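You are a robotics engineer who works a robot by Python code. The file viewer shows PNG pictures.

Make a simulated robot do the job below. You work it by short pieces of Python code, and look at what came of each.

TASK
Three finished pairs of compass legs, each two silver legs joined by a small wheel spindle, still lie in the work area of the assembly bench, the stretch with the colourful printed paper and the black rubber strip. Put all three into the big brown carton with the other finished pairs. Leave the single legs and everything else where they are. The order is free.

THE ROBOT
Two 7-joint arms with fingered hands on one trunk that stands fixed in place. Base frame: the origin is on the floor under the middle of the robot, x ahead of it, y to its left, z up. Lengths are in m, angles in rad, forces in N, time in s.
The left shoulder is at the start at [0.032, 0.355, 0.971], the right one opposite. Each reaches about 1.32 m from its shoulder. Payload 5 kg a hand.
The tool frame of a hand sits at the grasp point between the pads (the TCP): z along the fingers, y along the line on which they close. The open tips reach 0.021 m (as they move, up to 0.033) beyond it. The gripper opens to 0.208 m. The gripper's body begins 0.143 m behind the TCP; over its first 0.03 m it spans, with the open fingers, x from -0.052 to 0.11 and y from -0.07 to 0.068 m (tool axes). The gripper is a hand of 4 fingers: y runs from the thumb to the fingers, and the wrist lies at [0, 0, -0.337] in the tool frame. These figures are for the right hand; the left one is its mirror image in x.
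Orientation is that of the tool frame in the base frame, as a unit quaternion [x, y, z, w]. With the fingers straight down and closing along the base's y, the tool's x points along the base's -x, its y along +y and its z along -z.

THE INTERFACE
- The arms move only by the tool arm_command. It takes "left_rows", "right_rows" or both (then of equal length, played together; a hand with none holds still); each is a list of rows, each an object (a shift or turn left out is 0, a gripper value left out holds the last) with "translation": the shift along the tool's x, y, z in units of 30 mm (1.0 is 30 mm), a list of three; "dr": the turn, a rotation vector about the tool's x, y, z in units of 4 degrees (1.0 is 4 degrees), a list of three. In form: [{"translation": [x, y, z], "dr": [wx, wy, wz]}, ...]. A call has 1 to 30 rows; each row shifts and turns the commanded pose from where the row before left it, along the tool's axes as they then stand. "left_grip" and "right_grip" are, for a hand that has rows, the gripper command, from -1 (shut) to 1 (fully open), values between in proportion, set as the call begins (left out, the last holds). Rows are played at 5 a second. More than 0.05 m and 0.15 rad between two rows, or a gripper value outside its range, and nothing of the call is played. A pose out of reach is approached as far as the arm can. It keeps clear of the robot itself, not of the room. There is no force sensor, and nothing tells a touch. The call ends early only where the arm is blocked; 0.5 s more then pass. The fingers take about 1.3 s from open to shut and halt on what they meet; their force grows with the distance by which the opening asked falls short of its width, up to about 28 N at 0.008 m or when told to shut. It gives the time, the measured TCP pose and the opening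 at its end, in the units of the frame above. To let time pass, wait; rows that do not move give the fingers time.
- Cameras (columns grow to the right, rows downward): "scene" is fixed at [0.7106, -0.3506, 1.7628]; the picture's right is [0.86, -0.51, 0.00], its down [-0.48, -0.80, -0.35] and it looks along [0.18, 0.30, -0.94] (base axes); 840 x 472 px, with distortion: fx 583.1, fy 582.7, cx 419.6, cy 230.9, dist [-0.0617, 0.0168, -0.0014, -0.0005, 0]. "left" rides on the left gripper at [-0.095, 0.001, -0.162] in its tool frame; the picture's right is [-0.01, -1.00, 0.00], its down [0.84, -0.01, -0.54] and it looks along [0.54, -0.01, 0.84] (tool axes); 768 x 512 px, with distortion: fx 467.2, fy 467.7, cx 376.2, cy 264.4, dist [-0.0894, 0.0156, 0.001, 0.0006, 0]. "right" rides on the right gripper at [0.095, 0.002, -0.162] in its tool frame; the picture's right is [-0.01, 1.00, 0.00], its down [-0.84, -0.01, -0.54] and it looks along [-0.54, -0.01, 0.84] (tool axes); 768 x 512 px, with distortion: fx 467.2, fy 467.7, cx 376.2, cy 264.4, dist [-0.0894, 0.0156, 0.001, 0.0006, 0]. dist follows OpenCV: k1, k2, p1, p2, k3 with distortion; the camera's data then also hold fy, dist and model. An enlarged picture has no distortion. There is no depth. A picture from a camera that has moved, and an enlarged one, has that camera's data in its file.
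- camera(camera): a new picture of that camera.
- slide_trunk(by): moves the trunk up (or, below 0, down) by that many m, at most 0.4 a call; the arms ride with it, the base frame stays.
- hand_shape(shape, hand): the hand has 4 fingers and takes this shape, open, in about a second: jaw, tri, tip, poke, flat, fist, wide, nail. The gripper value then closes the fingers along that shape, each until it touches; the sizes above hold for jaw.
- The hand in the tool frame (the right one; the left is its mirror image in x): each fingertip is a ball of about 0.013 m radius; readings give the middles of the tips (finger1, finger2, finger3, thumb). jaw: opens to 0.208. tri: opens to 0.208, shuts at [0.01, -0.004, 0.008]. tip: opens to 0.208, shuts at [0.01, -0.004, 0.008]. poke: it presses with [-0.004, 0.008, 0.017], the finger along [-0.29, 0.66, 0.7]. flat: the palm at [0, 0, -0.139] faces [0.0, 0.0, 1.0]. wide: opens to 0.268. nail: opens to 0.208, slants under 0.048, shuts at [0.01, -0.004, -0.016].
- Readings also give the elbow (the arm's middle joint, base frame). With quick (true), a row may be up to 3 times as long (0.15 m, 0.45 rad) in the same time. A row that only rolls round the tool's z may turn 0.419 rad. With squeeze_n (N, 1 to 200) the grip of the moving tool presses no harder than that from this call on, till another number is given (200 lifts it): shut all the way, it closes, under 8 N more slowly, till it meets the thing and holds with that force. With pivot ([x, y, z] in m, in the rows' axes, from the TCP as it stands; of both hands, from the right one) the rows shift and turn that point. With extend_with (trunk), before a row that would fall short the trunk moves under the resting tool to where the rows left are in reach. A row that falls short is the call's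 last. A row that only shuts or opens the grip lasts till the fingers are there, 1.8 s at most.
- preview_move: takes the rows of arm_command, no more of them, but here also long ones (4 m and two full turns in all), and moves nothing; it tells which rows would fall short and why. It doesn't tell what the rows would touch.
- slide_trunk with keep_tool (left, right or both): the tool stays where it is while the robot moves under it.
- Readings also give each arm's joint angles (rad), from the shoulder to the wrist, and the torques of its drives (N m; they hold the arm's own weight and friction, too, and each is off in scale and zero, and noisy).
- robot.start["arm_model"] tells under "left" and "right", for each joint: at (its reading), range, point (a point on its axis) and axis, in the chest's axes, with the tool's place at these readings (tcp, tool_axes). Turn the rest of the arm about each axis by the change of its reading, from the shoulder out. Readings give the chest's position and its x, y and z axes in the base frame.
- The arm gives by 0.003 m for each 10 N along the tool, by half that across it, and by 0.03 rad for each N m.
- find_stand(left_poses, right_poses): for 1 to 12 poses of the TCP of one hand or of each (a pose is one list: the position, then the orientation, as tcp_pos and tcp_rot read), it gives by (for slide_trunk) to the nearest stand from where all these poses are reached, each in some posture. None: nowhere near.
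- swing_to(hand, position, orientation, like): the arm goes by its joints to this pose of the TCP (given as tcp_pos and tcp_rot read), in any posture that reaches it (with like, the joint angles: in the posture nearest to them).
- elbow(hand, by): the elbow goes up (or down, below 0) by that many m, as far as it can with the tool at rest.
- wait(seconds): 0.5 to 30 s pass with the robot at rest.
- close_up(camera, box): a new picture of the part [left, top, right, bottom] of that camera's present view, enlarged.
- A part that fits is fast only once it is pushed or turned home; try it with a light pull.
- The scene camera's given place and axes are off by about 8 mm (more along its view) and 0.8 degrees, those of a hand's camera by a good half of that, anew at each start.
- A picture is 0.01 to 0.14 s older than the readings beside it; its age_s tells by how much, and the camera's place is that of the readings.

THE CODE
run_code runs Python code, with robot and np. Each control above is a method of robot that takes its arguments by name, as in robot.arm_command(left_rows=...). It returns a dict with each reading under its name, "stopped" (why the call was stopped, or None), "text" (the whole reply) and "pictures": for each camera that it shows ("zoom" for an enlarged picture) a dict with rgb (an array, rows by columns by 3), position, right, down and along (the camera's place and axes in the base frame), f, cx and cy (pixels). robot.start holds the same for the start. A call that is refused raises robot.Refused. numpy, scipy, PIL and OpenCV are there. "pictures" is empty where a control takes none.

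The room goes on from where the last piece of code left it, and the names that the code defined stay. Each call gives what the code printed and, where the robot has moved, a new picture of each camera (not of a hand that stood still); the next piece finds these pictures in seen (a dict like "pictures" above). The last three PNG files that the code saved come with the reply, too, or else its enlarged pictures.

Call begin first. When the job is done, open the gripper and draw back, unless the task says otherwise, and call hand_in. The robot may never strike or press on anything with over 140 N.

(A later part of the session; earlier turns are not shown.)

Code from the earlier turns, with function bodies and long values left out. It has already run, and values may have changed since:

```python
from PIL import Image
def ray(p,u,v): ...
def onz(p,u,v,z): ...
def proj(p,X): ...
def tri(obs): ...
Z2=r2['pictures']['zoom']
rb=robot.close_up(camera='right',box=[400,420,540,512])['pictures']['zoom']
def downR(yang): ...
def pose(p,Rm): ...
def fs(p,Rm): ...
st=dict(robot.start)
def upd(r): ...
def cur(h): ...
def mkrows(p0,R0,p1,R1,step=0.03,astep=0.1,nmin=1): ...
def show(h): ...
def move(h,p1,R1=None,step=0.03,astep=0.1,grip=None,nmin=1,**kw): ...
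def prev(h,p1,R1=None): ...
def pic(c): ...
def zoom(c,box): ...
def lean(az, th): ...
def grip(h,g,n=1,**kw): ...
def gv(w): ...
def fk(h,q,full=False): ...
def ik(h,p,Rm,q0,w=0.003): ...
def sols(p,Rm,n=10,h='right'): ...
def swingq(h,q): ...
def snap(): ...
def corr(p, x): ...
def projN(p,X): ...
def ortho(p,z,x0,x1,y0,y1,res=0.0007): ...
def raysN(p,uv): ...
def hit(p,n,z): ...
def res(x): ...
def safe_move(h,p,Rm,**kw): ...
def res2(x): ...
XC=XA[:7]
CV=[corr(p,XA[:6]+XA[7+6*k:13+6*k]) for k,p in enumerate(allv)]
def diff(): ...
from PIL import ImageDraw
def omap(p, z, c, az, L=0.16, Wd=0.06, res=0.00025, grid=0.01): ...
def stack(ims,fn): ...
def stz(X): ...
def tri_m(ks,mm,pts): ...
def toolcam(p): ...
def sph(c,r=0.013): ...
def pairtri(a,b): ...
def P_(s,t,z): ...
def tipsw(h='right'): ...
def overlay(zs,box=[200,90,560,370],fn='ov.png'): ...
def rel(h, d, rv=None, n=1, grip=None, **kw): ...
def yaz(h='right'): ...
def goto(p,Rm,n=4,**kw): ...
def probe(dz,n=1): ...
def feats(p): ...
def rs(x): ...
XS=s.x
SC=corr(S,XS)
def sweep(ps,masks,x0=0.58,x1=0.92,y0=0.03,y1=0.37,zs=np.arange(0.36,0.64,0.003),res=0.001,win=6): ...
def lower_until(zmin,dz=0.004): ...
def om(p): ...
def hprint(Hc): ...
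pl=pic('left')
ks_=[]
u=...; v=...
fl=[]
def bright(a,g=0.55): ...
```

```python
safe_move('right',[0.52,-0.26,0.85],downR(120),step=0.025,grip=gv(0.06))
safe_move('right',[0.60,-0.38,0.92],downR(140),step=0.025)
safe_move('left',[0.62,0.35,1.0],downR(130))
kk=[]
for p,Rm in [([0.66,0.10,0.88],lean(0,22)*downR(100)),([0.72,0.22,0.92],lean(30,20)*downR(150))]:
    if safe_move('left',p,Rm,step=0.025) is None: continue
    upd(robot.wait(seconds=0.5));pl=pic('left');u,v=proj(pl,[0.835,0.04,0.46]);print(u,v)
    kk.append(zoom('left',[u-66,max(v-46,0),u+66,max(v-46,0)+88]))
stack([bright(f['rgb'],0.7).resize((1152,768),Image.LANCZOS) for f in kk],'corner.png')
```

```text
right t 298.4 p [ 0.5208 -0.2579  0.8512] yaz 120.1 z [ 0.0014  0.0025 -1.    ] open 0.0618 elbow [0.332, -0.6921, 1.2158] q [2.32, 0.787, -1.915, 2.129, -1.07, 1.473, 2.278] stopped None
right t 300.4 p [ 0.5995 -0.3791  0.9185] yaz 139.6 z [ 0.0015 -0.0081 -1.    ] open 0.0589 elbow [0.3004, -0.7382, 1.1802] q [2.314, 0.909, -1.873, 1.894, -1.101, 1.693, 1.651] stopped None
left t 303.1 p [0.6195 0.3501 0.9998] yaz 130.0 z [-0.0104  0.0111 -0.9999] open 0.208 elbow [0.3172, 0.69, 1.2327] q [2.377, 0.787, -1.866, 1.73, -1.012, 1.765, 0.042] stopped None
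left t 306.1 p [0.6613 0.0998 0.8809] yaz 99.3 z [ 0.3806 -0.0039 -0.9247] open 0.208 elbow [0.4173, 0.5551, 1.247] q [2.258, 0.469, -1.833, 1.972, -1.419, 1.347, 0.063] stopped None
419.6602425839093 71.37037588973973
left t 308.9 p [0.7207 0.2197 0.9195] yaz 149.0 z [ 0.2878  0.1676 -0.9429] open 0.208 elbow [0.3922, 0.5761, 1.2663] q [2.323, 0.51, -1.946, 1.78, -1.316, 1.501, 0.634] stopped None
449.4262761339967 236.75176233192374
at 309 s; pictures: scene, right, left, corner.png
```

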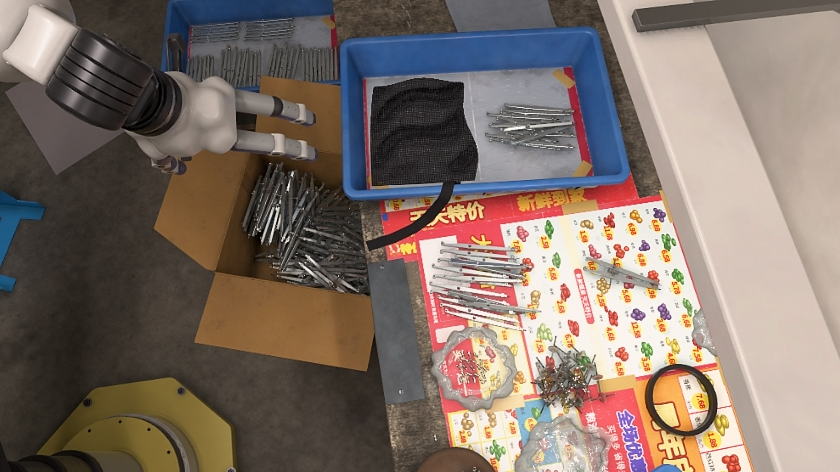

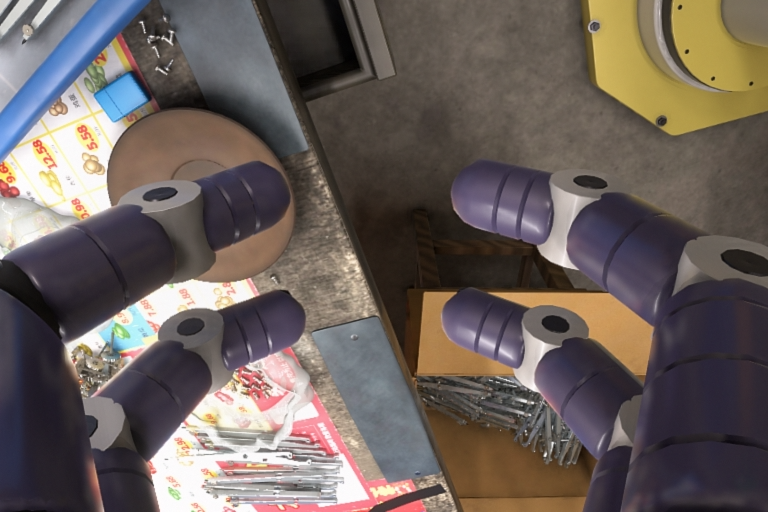

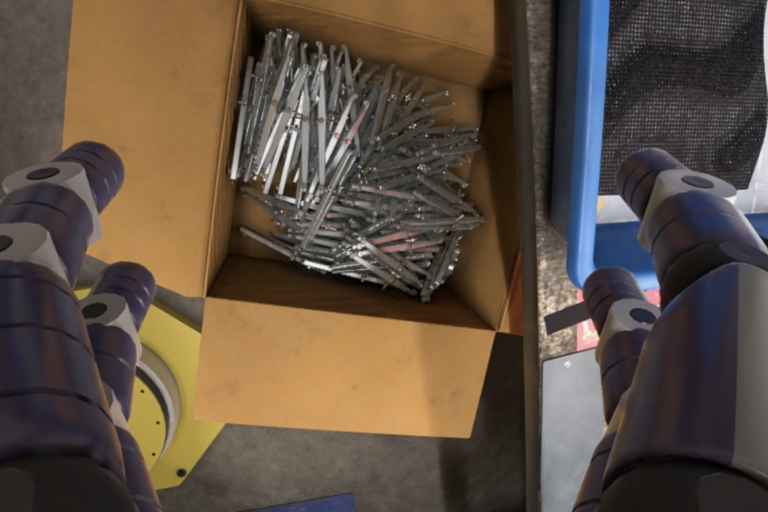

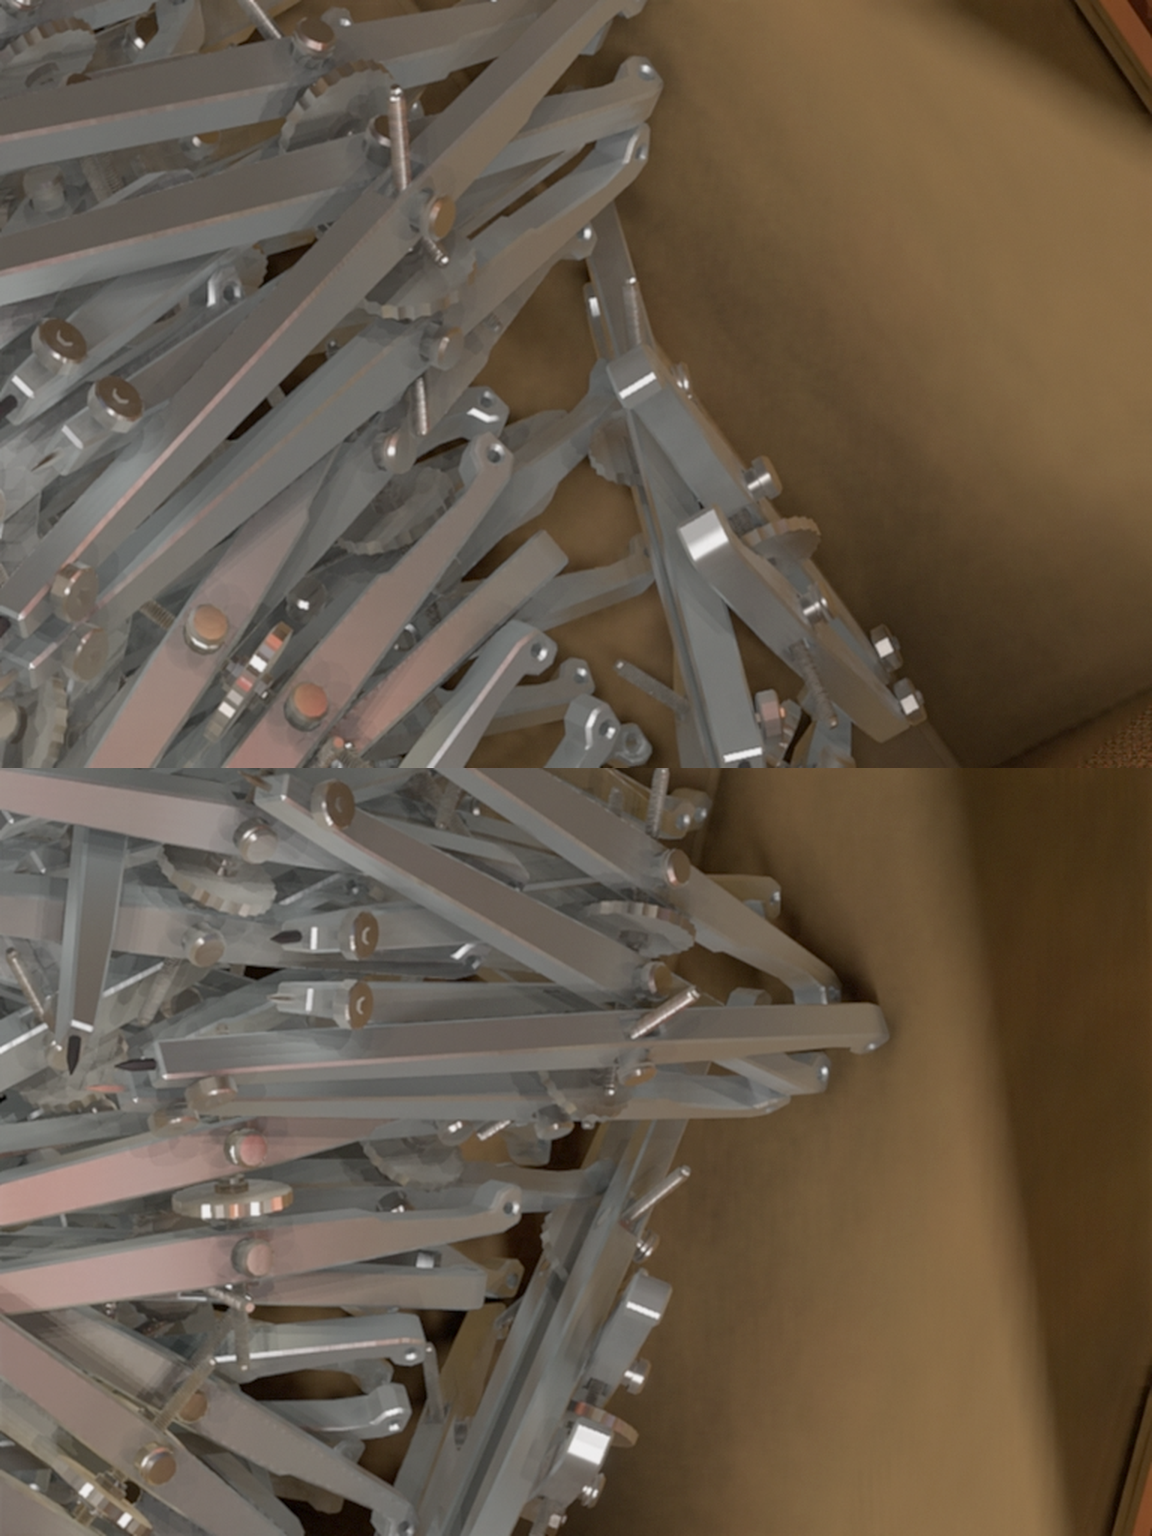

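```python
kk=[zoom('left',[385,215,505,305])]
safe_move('left',[0.66,0.10,0.88],lean(0,22)*downR(100),step=0.025);upd(robot.wait(seconds=0.5))
kk.append(zoom('left',[375,45,505,135]))
stack([bright(f['rgb'],0.7).resize((1152,768),Image.LANCZOS) for f in kk],'corner.png')
safe_move('left',[0.62,0.35,1.0],downR(130))
safe_move('left',[0.56,0.62,1.10],lean(-60,10)*downR(190))
```

```text
left t 311.6 p [0.66   0.0978 0.8797] yaz 99.2 z [ 0.3719  0.0083 -0.9282] open 0.208 elbow [0.4168, 0.5528, 1.2483] q [2.253, 0.463, -1.831, 1.969, -1.412, 1.36, 0.058] stopped None
left t 314.5 p [0.6197 0.3511 1.0004] yaz 129.9 z [-0.0002 -0.0171 -0.9999] open 0.208 elbow [0.3144, 0.7015, 1.2293] q [2.374, 0.808, -1.852, 1.738, -1.009, 1.751, 0.038] stopped None
left t 317.1 p [0.5607 0.6174 1.103 ] yaz -169.7 z [ 0.0962 -0.1458 -0.9846] open 0.208 elbow [0.1624, 0.8101, 1.1743] q [2.66, 1.161, -1.972, 1.574, -1.049, 1.979, 0.674] stopped None
at 317 s; pictures: scene, left, corner.png
```

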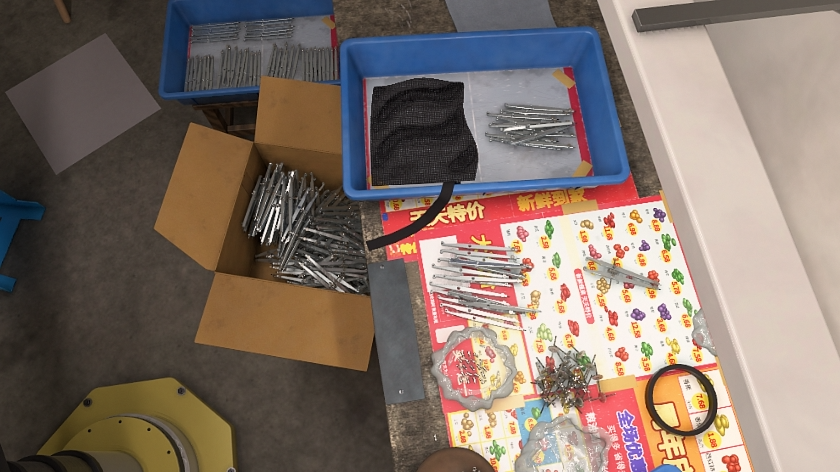

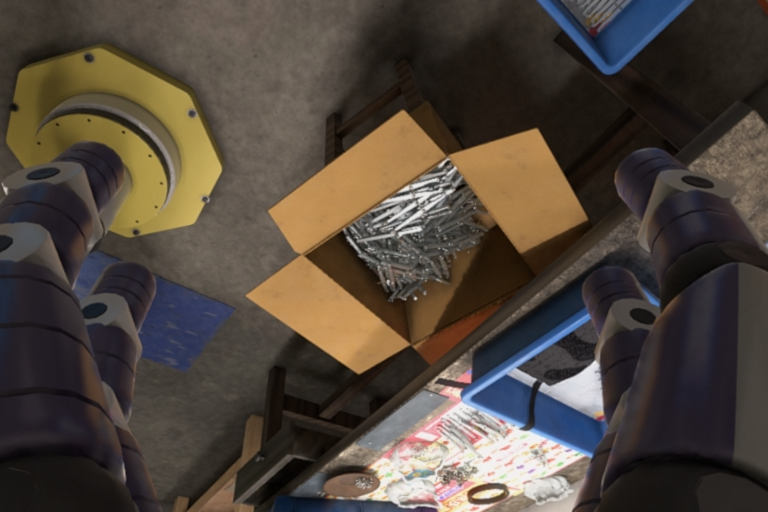

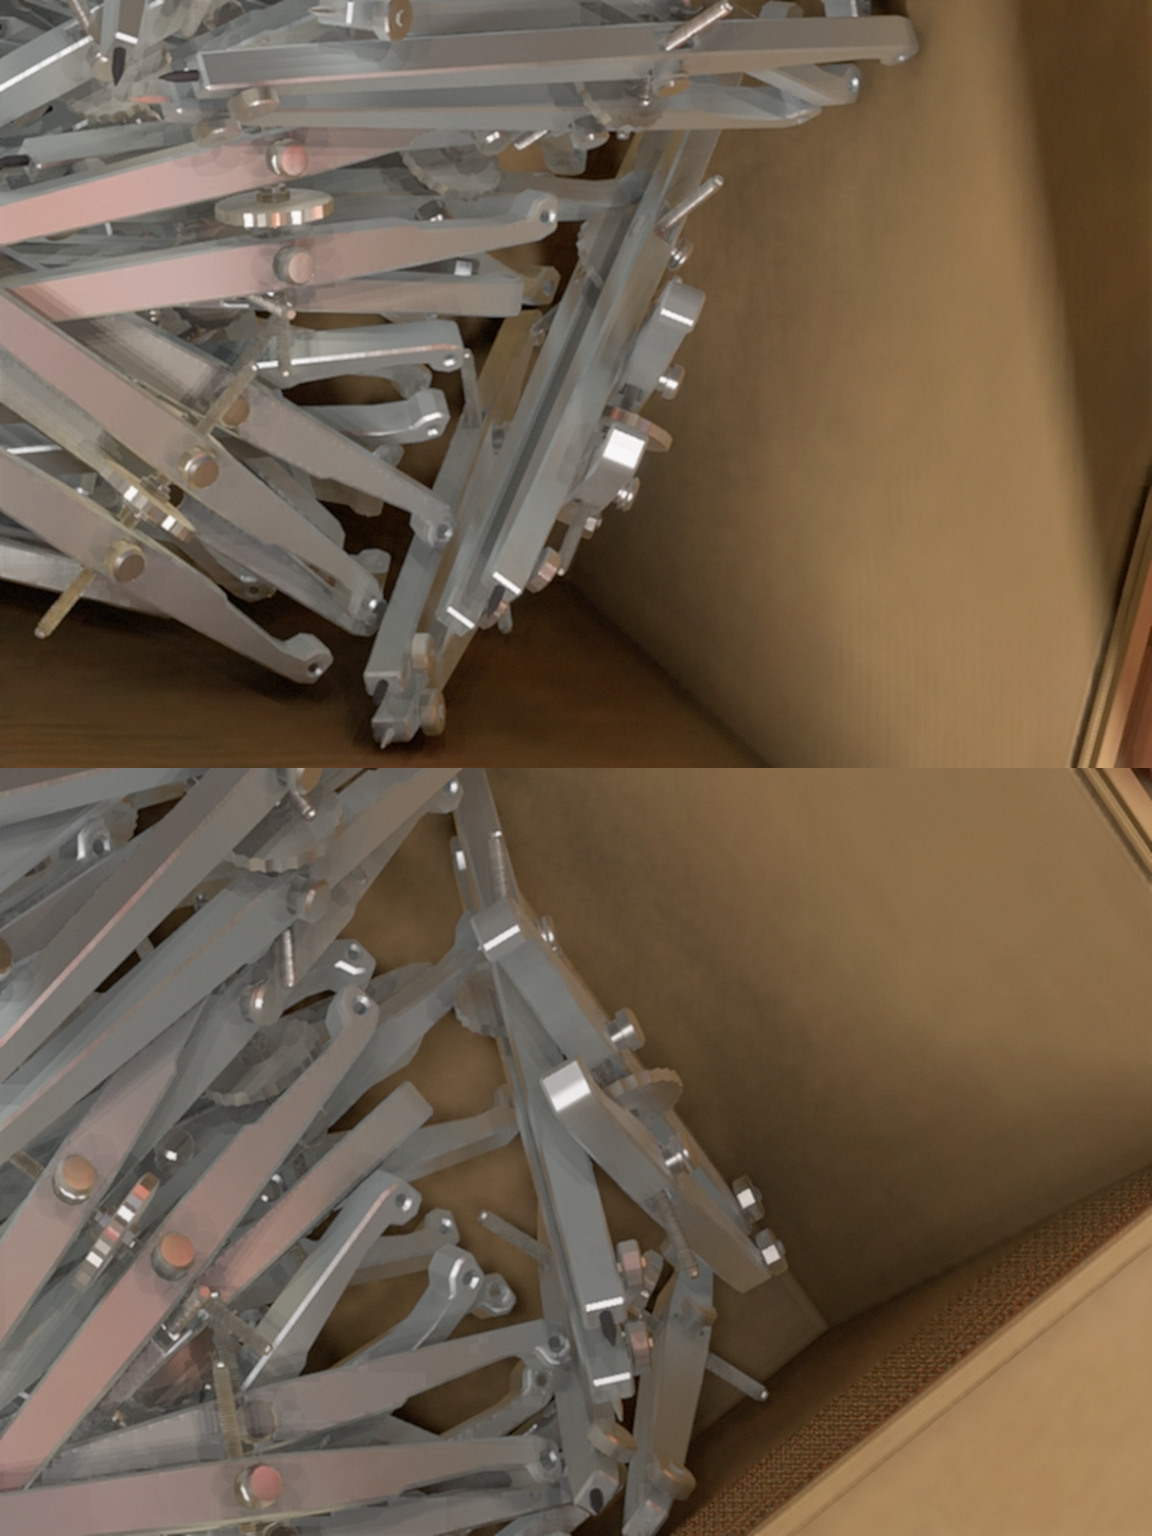

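```python
cC=[1.19,-0.29]
Z2c=corr(Z2,XS)
mC=[omap(p,0.752,cC,-47,L=0.10,Wd=0.04,res=0.0002) for p in (Z2c,CV[4],CV[10],CV[11],corr(rb,XC))]
stack([m[0] for m in mC],'c.png')
```

```text
at 317 s; pictures: c.png
```

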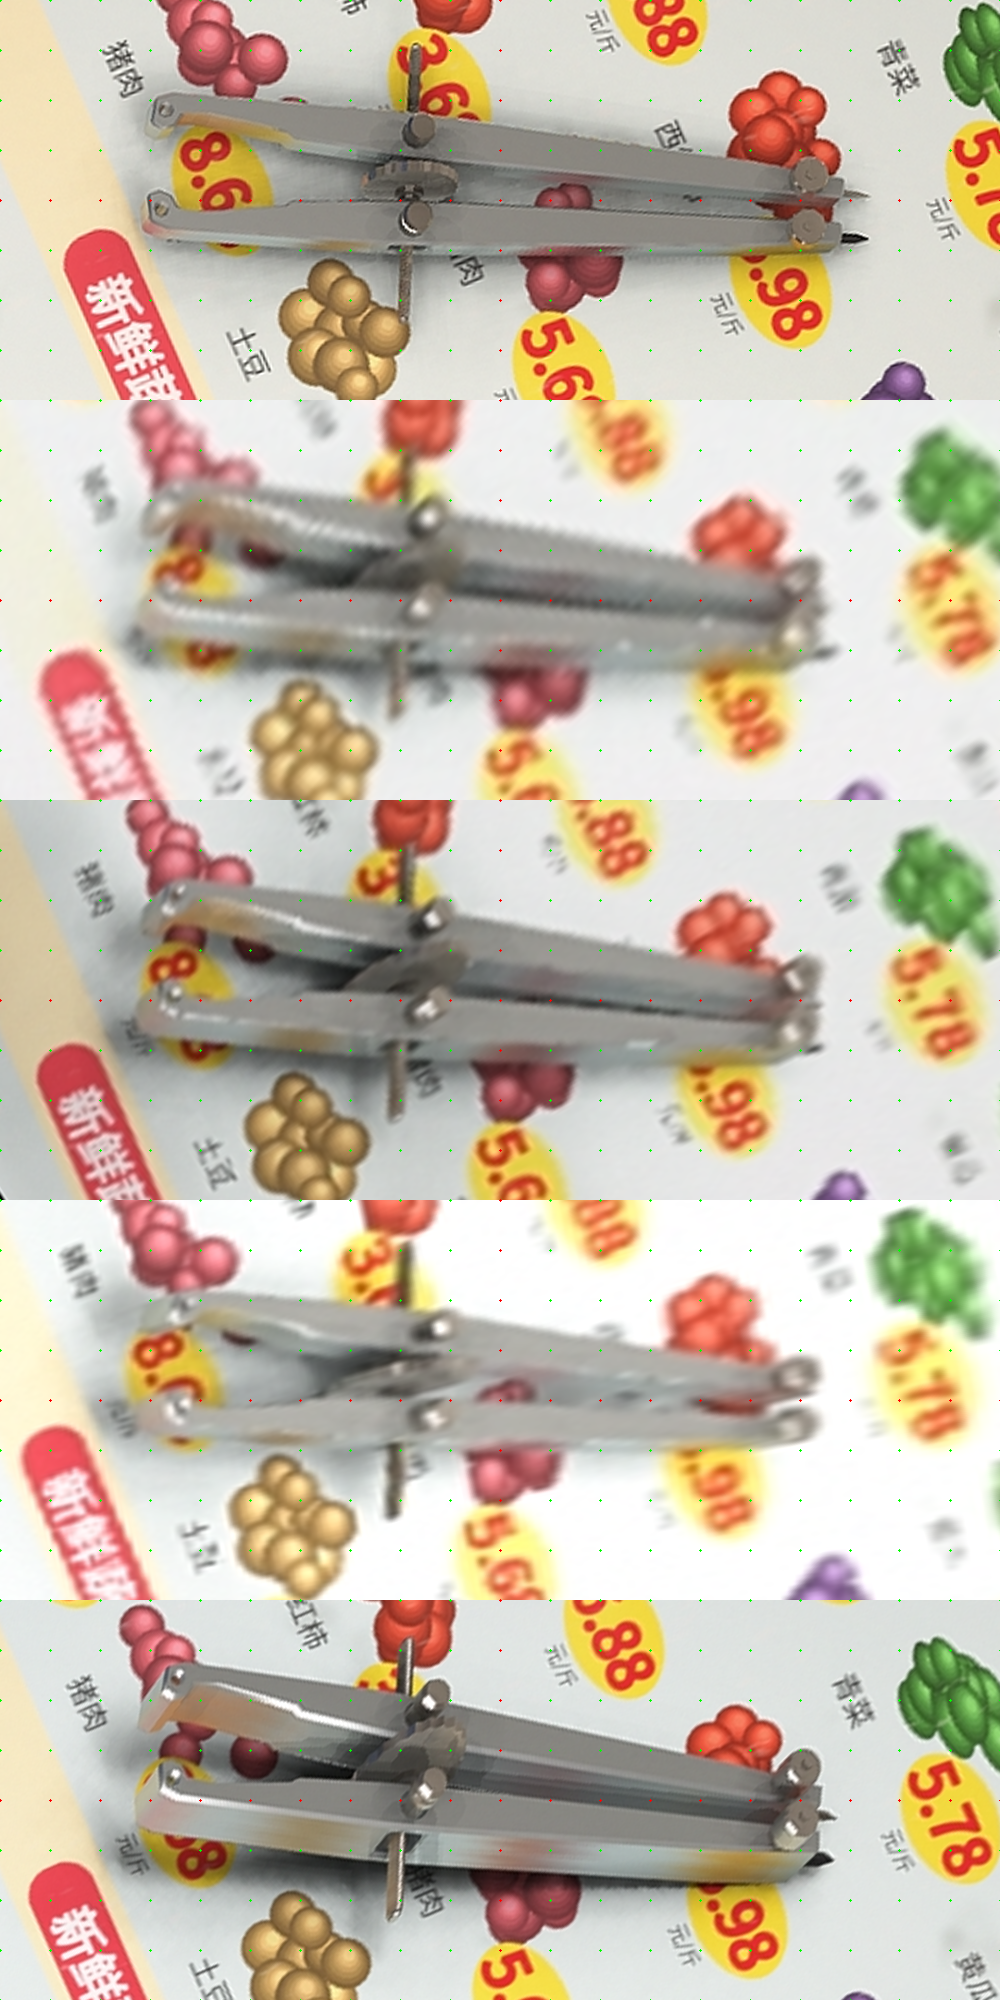

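```python
zs_=corr(zoom('scene',[400,170,740,430]),XS)
im,f=omap(zs_,0.745,[1.05,-0.28],0,L=0.30,Wd=0.22,res=0.0005,grid=0.05)
d=ImageDraw.Draw(im)
for x in np.arange(0.8,1.35,0.1):d.text(((x-0.75)/0.0005,5),'%.1f'%x,fill=(0,0,255))
for y in np.arange(-0.4,-0.05,0.1):d.text((5,(-0.06-y)/0.0005),'%.1f'%y,fill=(0,0,255))
im.save('area.png')
grip('right',gv(0.03),n=5)
safe_move('right',[0.62,-0.10,1.0],downR(150),step=0.03)
Rl=lean(-100,50)*downR(170)
prev('left',[0.62,0.13,0.96],Rl)
```

```text
open 0.0304 [[0.0299, 0.0279, -0.017], [-0.0293, 0.0278, -0.0164], [-0.0289, -0.0277, -0.0155], [0.0294, -0.0282, -0.0153]] None
right t 321.3 p [ 0.6191 -0.1011  1.0001] yaz 150.1 z [-0.0005 -0.0072 -1.    ] open 0.0304 elbow [0.4119, -0.5197, 1.2764] q [2.3, 0.393, -1.751, 1.597, -0.942, 1.662, 1.693] stopped None
every row is in reach
left fingertips at the last pose, as now bent (base frame): [[0.507, 0.163, 0.931], [0.501, 0.126, 0.976], [0.731, 0.086, 0.975], [0.738, 0.123, 0.931]]
at 321 s; pictures: scene, right, area.png
```

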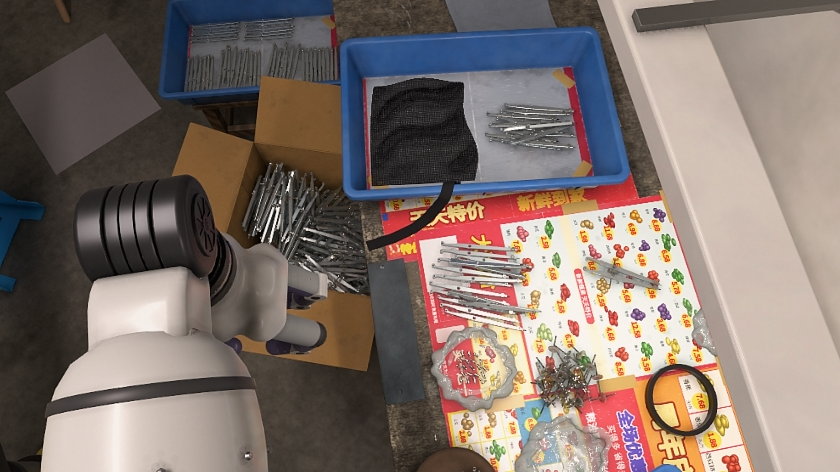

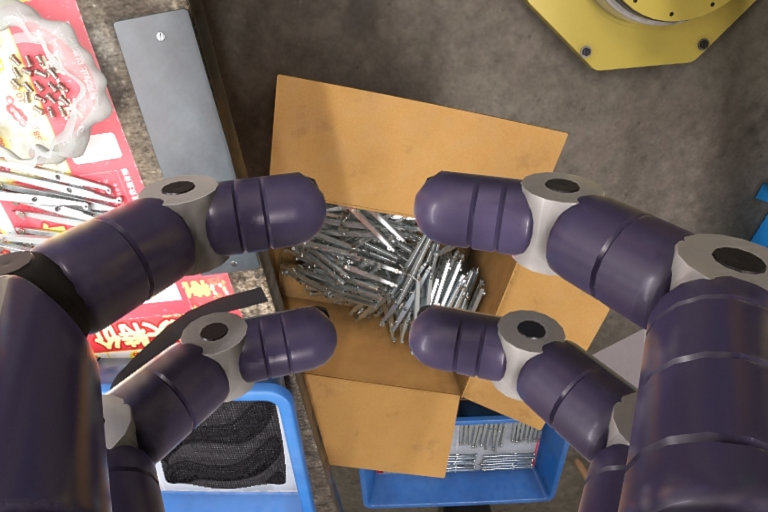

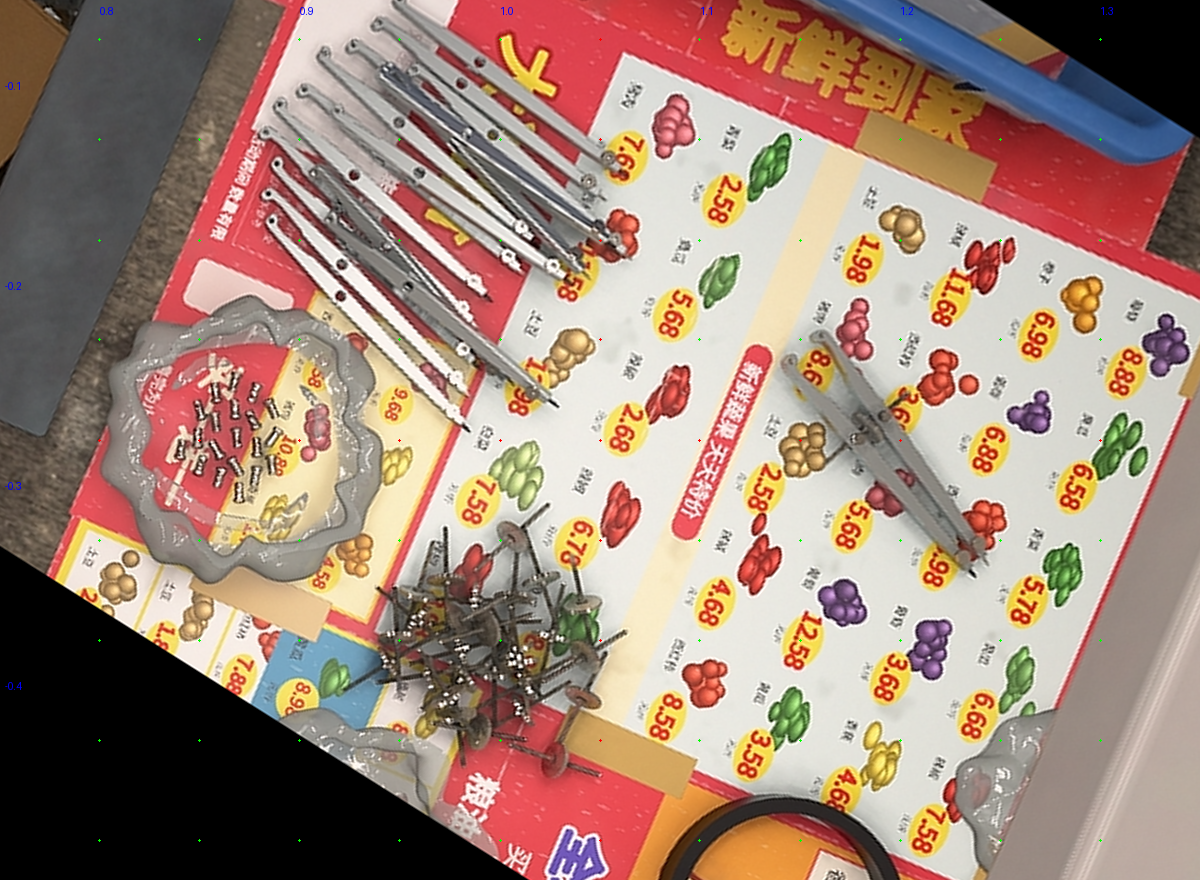

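```python
safe_move('left',[0.64,0.30,1.02],lean(-105,30)*downR(165),step=0.03)
r=safe_move('left',[0.68,0.10,0.93],lean(-110,55)*downR(160),step=0.025);upd(robot.wait(seconds=0.5))
pl=pic('left');u,v=proj(pl,cur('right')[0]+[0,0,0.012]);print(u,v,pl['position'])
k=zoom('left',[u-90,v-60,u+90,v+60])
```

```text
left t 324.1 p [0.6395 0.3002 1.0196] yaz 164.9 z [-0.1354 -0.4745 -0.8698] open 0.208 elbow [0.3112, 0.7262, 1.1869] q [2.292, 0.878, -1.862, 1.585, -0.675, 1.576, 0.49] stopped None
left t 326.6 p [0.6816 0.0999 0.9312] yaz 160.0 z [-0.2778 -0.7727 -0.5707] open 0.208 elbow [0.4165, 0.6675, 1.0974] q [1.937, 0.728, -1.761, 1.532, -0.429, 1.236, 0.284] stopped None
386.0831924950422 363.6087791082939 [0.7444 0.2768 0.9456]
at 327 s; pictures: scene, left, 444_zoom.png
```

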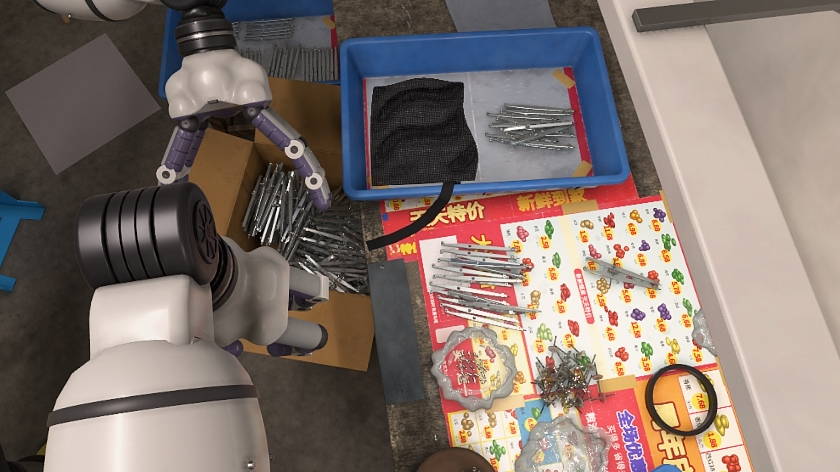

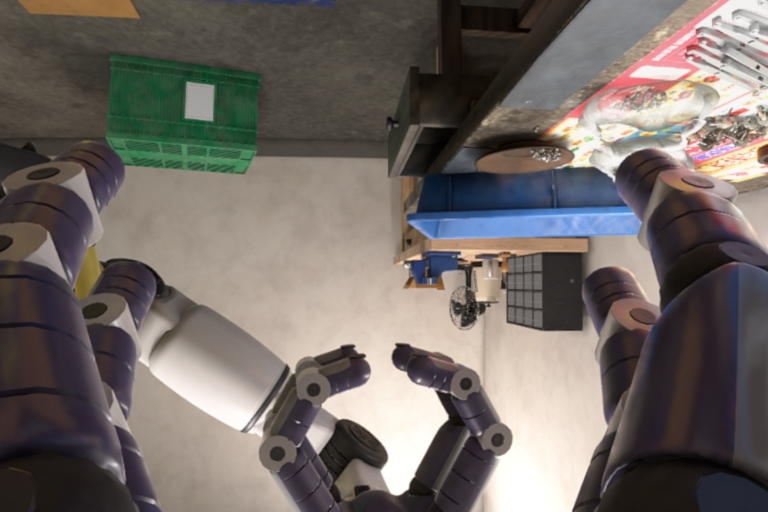

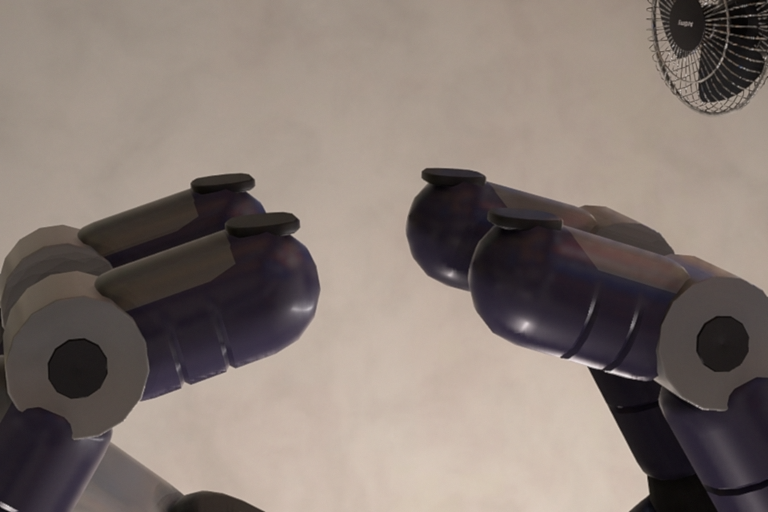

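```python
safe_move('left',[0.64,0.32,1.03],lean(-105,30)*downR(165),step=0.03)
safe_move('left',[0.56,0.62,1.10],lean(-60,10)*downR(190))
rimA=onz(SC,362,200,0.83);rimB=onz(SC,622,184,0.83);rimL=onz(SC,343,185,0.83);rimF=onz(SC,340,45,0.83);print(rimA,rimB,rimL,rimF)
HS=[((sx*0.029,sy*y,z),r) for sx in(1,-1) for sy in(1,-1) for y,z,r in[(0.068,-0.032,0.021),(0.08,-0.057,0.018),(0.092,-0.081,0.025),(0.072,-0.115,0.022),(0.05,-0.15,0.03)]]+[((0,0,-0.19),0.075),((0.095,0,-0.17),0.035),((0,0,-0.27),0.06),((0,0,-0.337),0.075)]
def segd(p,a,b):
    t=np.clip((p-a)@(b-a)/((b-a)@(b-a)),0,1);return np.linalg.norm(p-a-t*(b-a))
def clear(P,Rm):
    o=[];lo=[]
    for c,r in HS:
        w=P+Rm.apply(c);o.append(min(segd(w,rimA,rimB),segd(w,rimL,rimF),segd(w,rimL,rimA))-r);lo.append(w[2]-r)
    return round(min(o),3),np.round(sorted(lo)[:1]+[lo[-3]],3)
BALL=np.array([0.029,0,-0.0157])
def pinchpose(b,ya,th):
    Rm=lean(ya-90,th)*downR(ya);return np.array(b)-Rm.apply(BALL),Rm
spC=np.array([1.180,-0.274,0]);uC=np.array([np.cos(np.radians(-51.3)),np.sin(np.radians(-51.3)),0])
bC=spC-0.031*uC+[0,0,0.756]
qn=np.array([2.04,0.279,-2.08,1.005,-1.573,1.093,2.583])
for ya,th in[(60,48),(64,45),(68,42),(68,45),(72,42)]:
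    P,Rm=pinchpose(bC,ya,th);q,e,m=ik('right',P,Rm,qn);print(ya,th,P,np.round(q,2),'err %.4f'%e,clear(P,Rm),'elbow',fk('right',q,True)[2][3])
P,Rm=pinchpose([1.115,-0.265,0.756],88,31);q,e,m=ik('right',P,Rm,qn);print(P,np.round(q,2),e,clear(P,Rm))
```

```text
left t 329.4 p [0.64   0.3221 1.0291] yaz 165.1 z [-0.1247 -0.4875 -0.8642] open 0.208 elbow [0.3034, 0.7363, 1.1846] q [2.304, 0.904, -1.861, 1.567, -0.674, 1.6, 0.469] stopped None
left t 332.1 p [0.5602 0.6176 1.1033] yaz -169.8 z [ 0.078  -0.1488 -0.9858] open 0.208 elbow [0.1664, 0.8075, 1.1697] q [2.648, 1.152, -1.962, 1.56, -1.042, 1.993, 0.674] stopped None
[0.8548 0.0589 0.83  ] [ 1.2631 -0.1612  0.83  ] [0.8409 0.102  0.83  ] [0.9864 0.3721 0.83  ]
60 48 [ 1.1875 -0.2653  0.767 ] [ 1.67  0.04 -1.69  0.56 -2.21  1.17  2.78] err 0.0000 (np.float64(0.012), array([0.746, 0.775])) elbow [ 0.5428 -0.3393  0.9959]
64 45 [ 1.189  -0.2637  0.7654] [ 1.68  0.06 -1.67  0.55 -2.14  1.14  2.67] err 0.0000 (np.float64(0.012), array([0.747, 0.783])) elbow [ 0.5428 -0.3492  1.    ]
68 42 [ 1.1903 -0.2618  0.7637] [ 1.68  0.06 -1.66  0.52 -2.05  1.12  2.54] err 0.0000 (np.float64(0.013), array([0.747, 0.792])) elbow [ 0.5426 -0.3513  1.0035]
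68 45 [ 1.1899 -0.2616  0.7654] [ 1.67  0.11 -1.65  0.63 -2.15  1.12  2.63] err 0.0000 (np.float64(0.013), array([0.747, 0.783])) elbow [ 0.5426 -0.3746  0.9992]
72 42 [ 1.1911 -0.2597  0.7637] [ 1.68  0.11 -1.64  0.59 -2.05  1.1   2.5 ] err 0.0000 (np.float64(0.014), array([0.747, 0.792])) elbow [ 0.5424 -0.3745  1.0031]
[ 1.1479 -0.2661  0.7575] [ 1.7   0.22 -1.58  0.67 -1.79  1.16  2.11] 1.1982078488982063e-05 (np.float64(0.048), array([0.749, 0.819]))
at 332 s; pictures: scene, left
```

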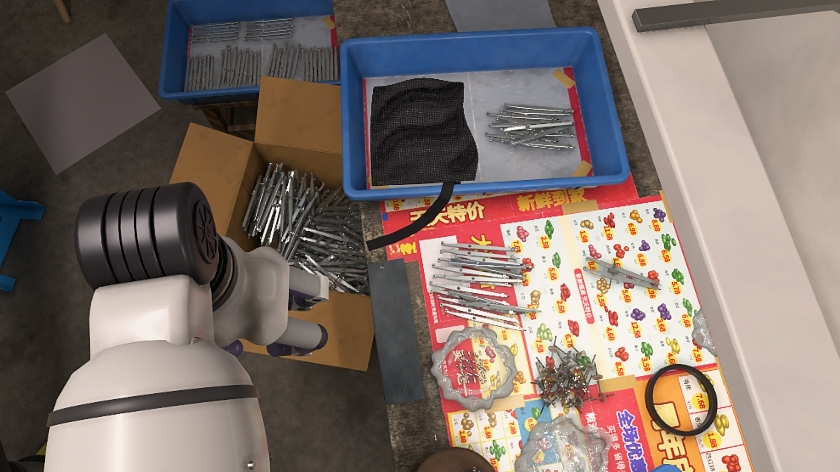

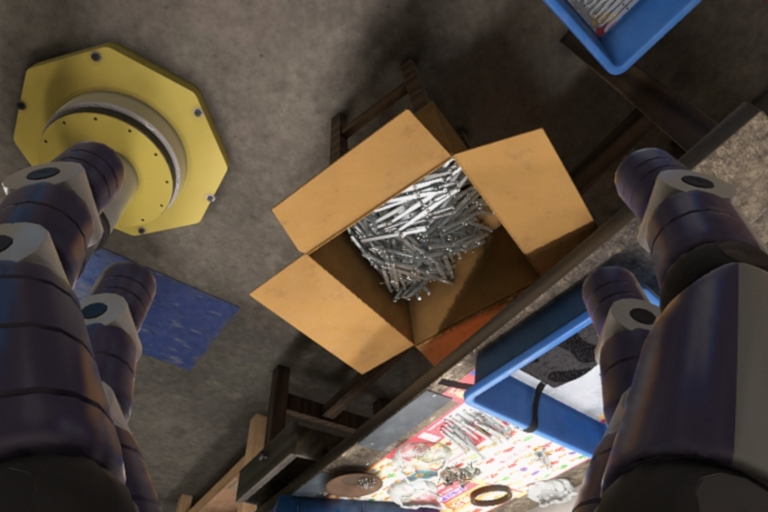

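```python
grip('right',gv(0.043),n=4)
safe_move('right',[0.80,-0.28,0.93],lean(0,10)*downR(110),step=0.03)
safe_move('right',[1.0,-0.29,0.88],lean(-10,32)*downR(80),step=0.025)
YA,TH=65,45
P,Rm=pinchpose([1.11,-0.285,0.83],YA,TH);print(clear(P,Rm));safe_move('right',P,Rm,step=0.02)
P,Rm=pinchpose([1.14,-0.27,0.795],YA,TH);print(clear(P,Rm));safe_move('right',P,Rm,step=0.012)
upd(robot.wait(seconds=0.5));print(tipsw())
pc=corr(zoom('right',[220,60,540,300]),XC)
sz=corr(zoom('scene',[520,150,700,310]),XS)
mC=[omap(p,0.753,cC,-47,L=0.10,Wd=0.04,res=0.0002) for p in (pc,sz)]
stack([m[0] for m in mC],'c.png');Image.fromarray(pc['rgb']).save('pc.png');Image.fromarray(sz['rgb']).save('sz.png')
```

```text
open 0.0414 [[0.0292, 0.0345, -0.0155], [-0.0286, 0.034, -0.0161], [-0.0293, -0.0344, -0.0153], [0.0286, -0.0338, -0.0146]] None
right t 335.9 p [ 0.8007 -0.279   0.9293] yaz 109.7 z [ 0.1746 -0.0036 -0.9846] open 0.0414 elbow [0.4012, -0.6008, 1.2316] q [2.253, 0.571, -1.963, 1.497, -1.178, 1.482, 2.053] stopped None
right t 338.3 p [ 0.9998 -0.2913  0.8813] yaz 80.0 z [ 0.5191 -0.0919 -0.8498] open 0.0414 elbow [0.4504, -0.5442, 1.2021] q [2.15, 0.44, -2.091, 1.314, -1.506, 1.129, 2.594] stopped None
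(np.float64(0.078), array([0.821, 0.857]))
right t 340.4 p [ 1.1382 -0.297   0.8382] yaz 64.9 z [ 0.6394 -0.3008 -0.7076] open 0.0414 elbow [0.513, -0.4225, 1.1319] q [1.967, 0.199, -2.14, 0.925, -1.749, 1.073, 2.843] stopped None
(np.float64(0.041), array([0.786, 0.822]))
right t 341.7 p [ 1.1693 -0.2828  0.8051] yaz 64.8 z [ 0.6398 -0.3034 -0.7061] open 0.0414 elbow [0.5304, -0.3849, 1.0853] q [1.878, 0.119, -2.126, 0.745, -1.737, 1.044, 2.773] stopped None
[[ 1.1542 -0.2386  0.7954]
 [ 1.1905 -0.256   0.8369]
 [ 1.1625 -0.3185  0.8369]
 [ 1.1263 -0.3009  0.7953]]
at 342 s; pictures: scene, right, c.png, pc.png, sz.png
```

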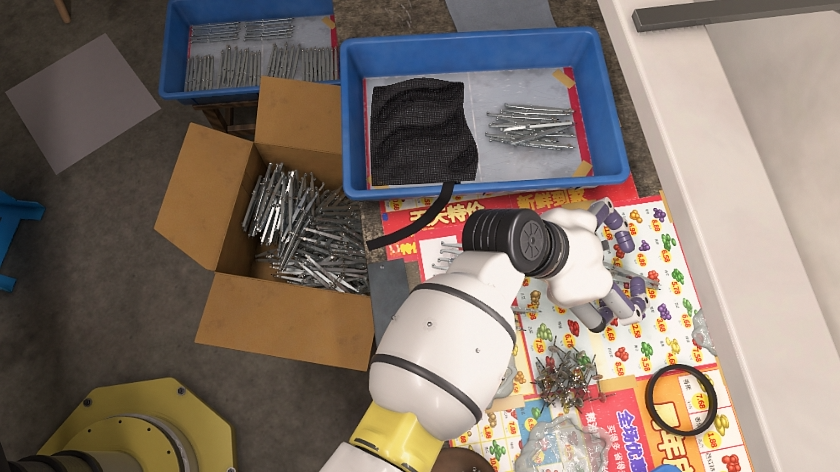

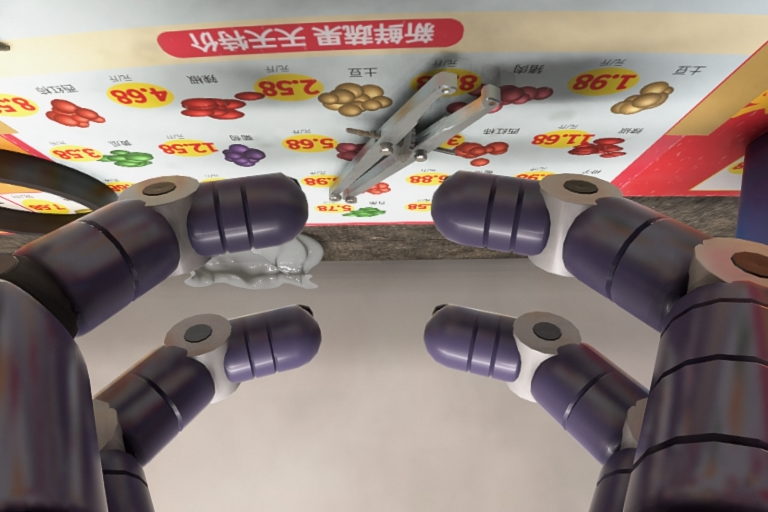

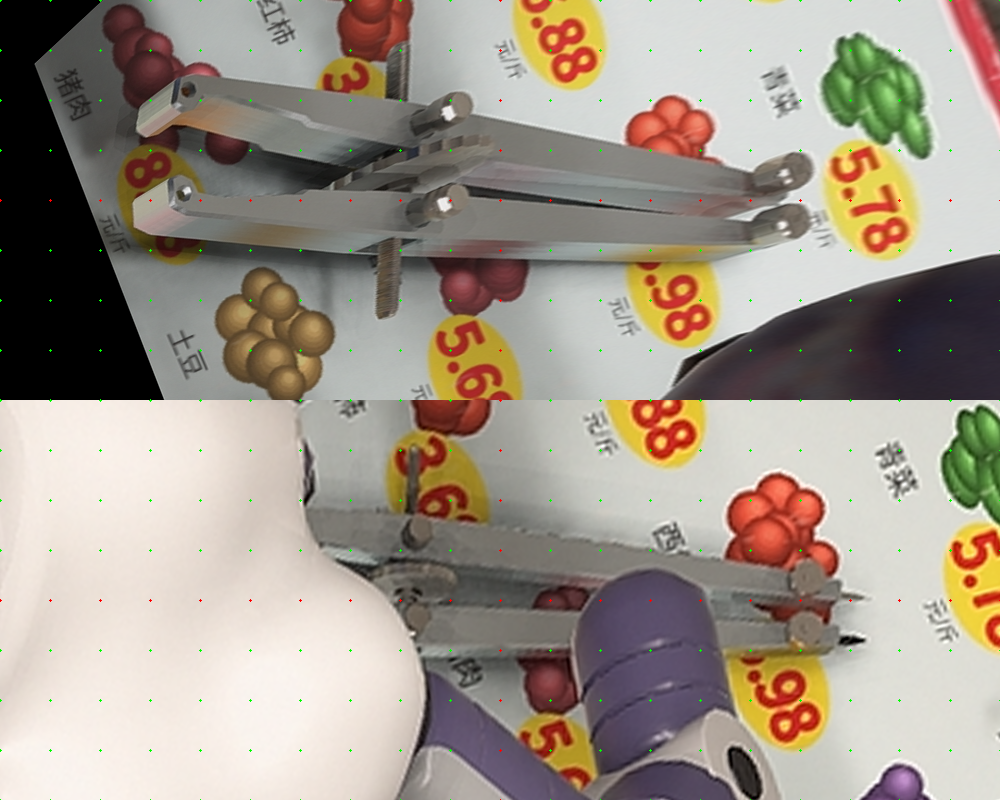

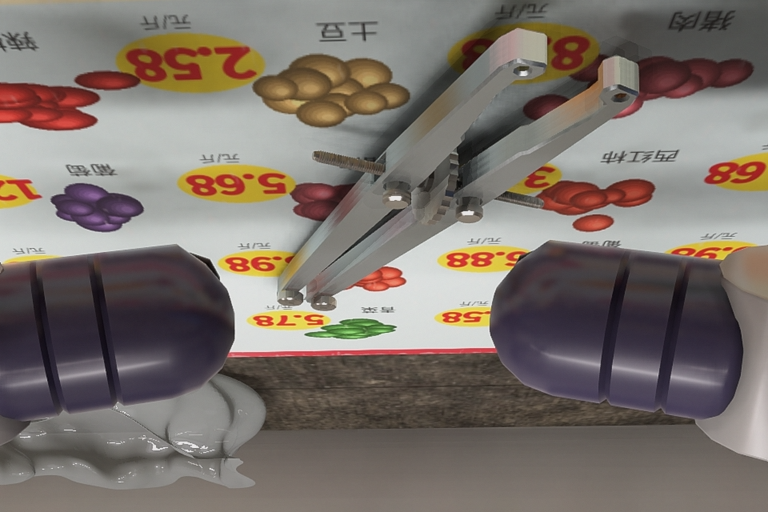

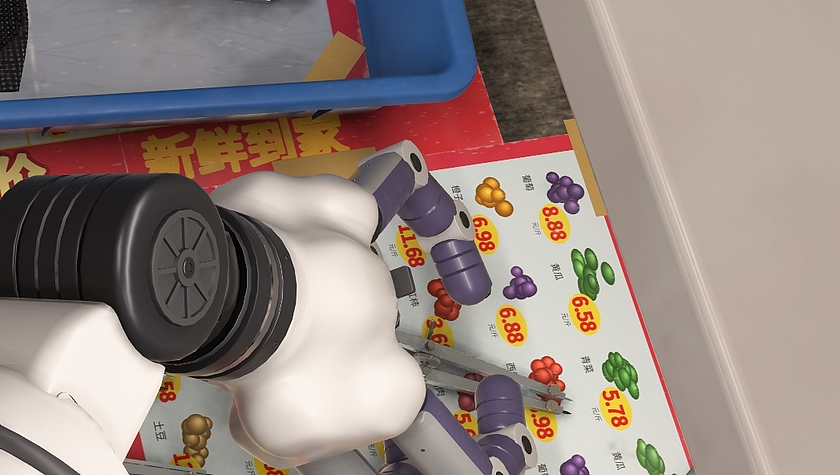

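```python
bC=spC-0.035*uC+[0,0,0.756]
def balls():
    P,Rm=cur('right');return P+Rm.apply(BALL)
d=bC+[0,0,0.020]-balls();P,Rm=cur('right');print(d,clear(P+d,Rm))
rel('right',d,n=8);upd(robot.wait(seconds=0.5));print(balls(),bC,st['right_joint angles'])
def overlay2(zs,box=[220,60,540,300],idx=(0,3),fn='ov.png'):
    z=corr(zoom('right',box),XC);im=Image.fromarray(z['rgb']);d=ImageDraw.Draw(im);th=np.linspace(0,2*np.pi,40)
    for c in tipsw()[list(idx)]:
        P=np.c_[c[0]+0.013*np.cos(th),c[1]+0.013*np.sin(th),np.full(40,zs)];u,v=projN(z,P);d.line(list(zip(u,v)),fill=(0,255,0))
    im.save(fn);return z
pc=overlay2(0.756)
sz=corr(zoom('scene',[520,150,700,310]),XS);Image.fromarray(sz['rgb']).save('sz.png')
```

```text
[ 0.0185  0.0232 -0.0197] (np.float64(0.012), array([0.766, 0.803]))
tcp [ 1.1867 -0.2602  0.7858] stz [ 0.0785 -0.4031  0.7858] z [ 0.643  -0.2988 -0.7052] open 0.0414 tq [77.22, -3.39, 11.43, -19.07, -2.13, -1.47, 0.16]
[ 1.1582 -0.2468  0.7764] [ 1.1581 -0.2467  0.756 ] [1.812, 0.033, -2.108, 0.581, -1.723, 1.03, 2.709]
at 345 s; pictures: scene, right, ov.png, sz.png
```

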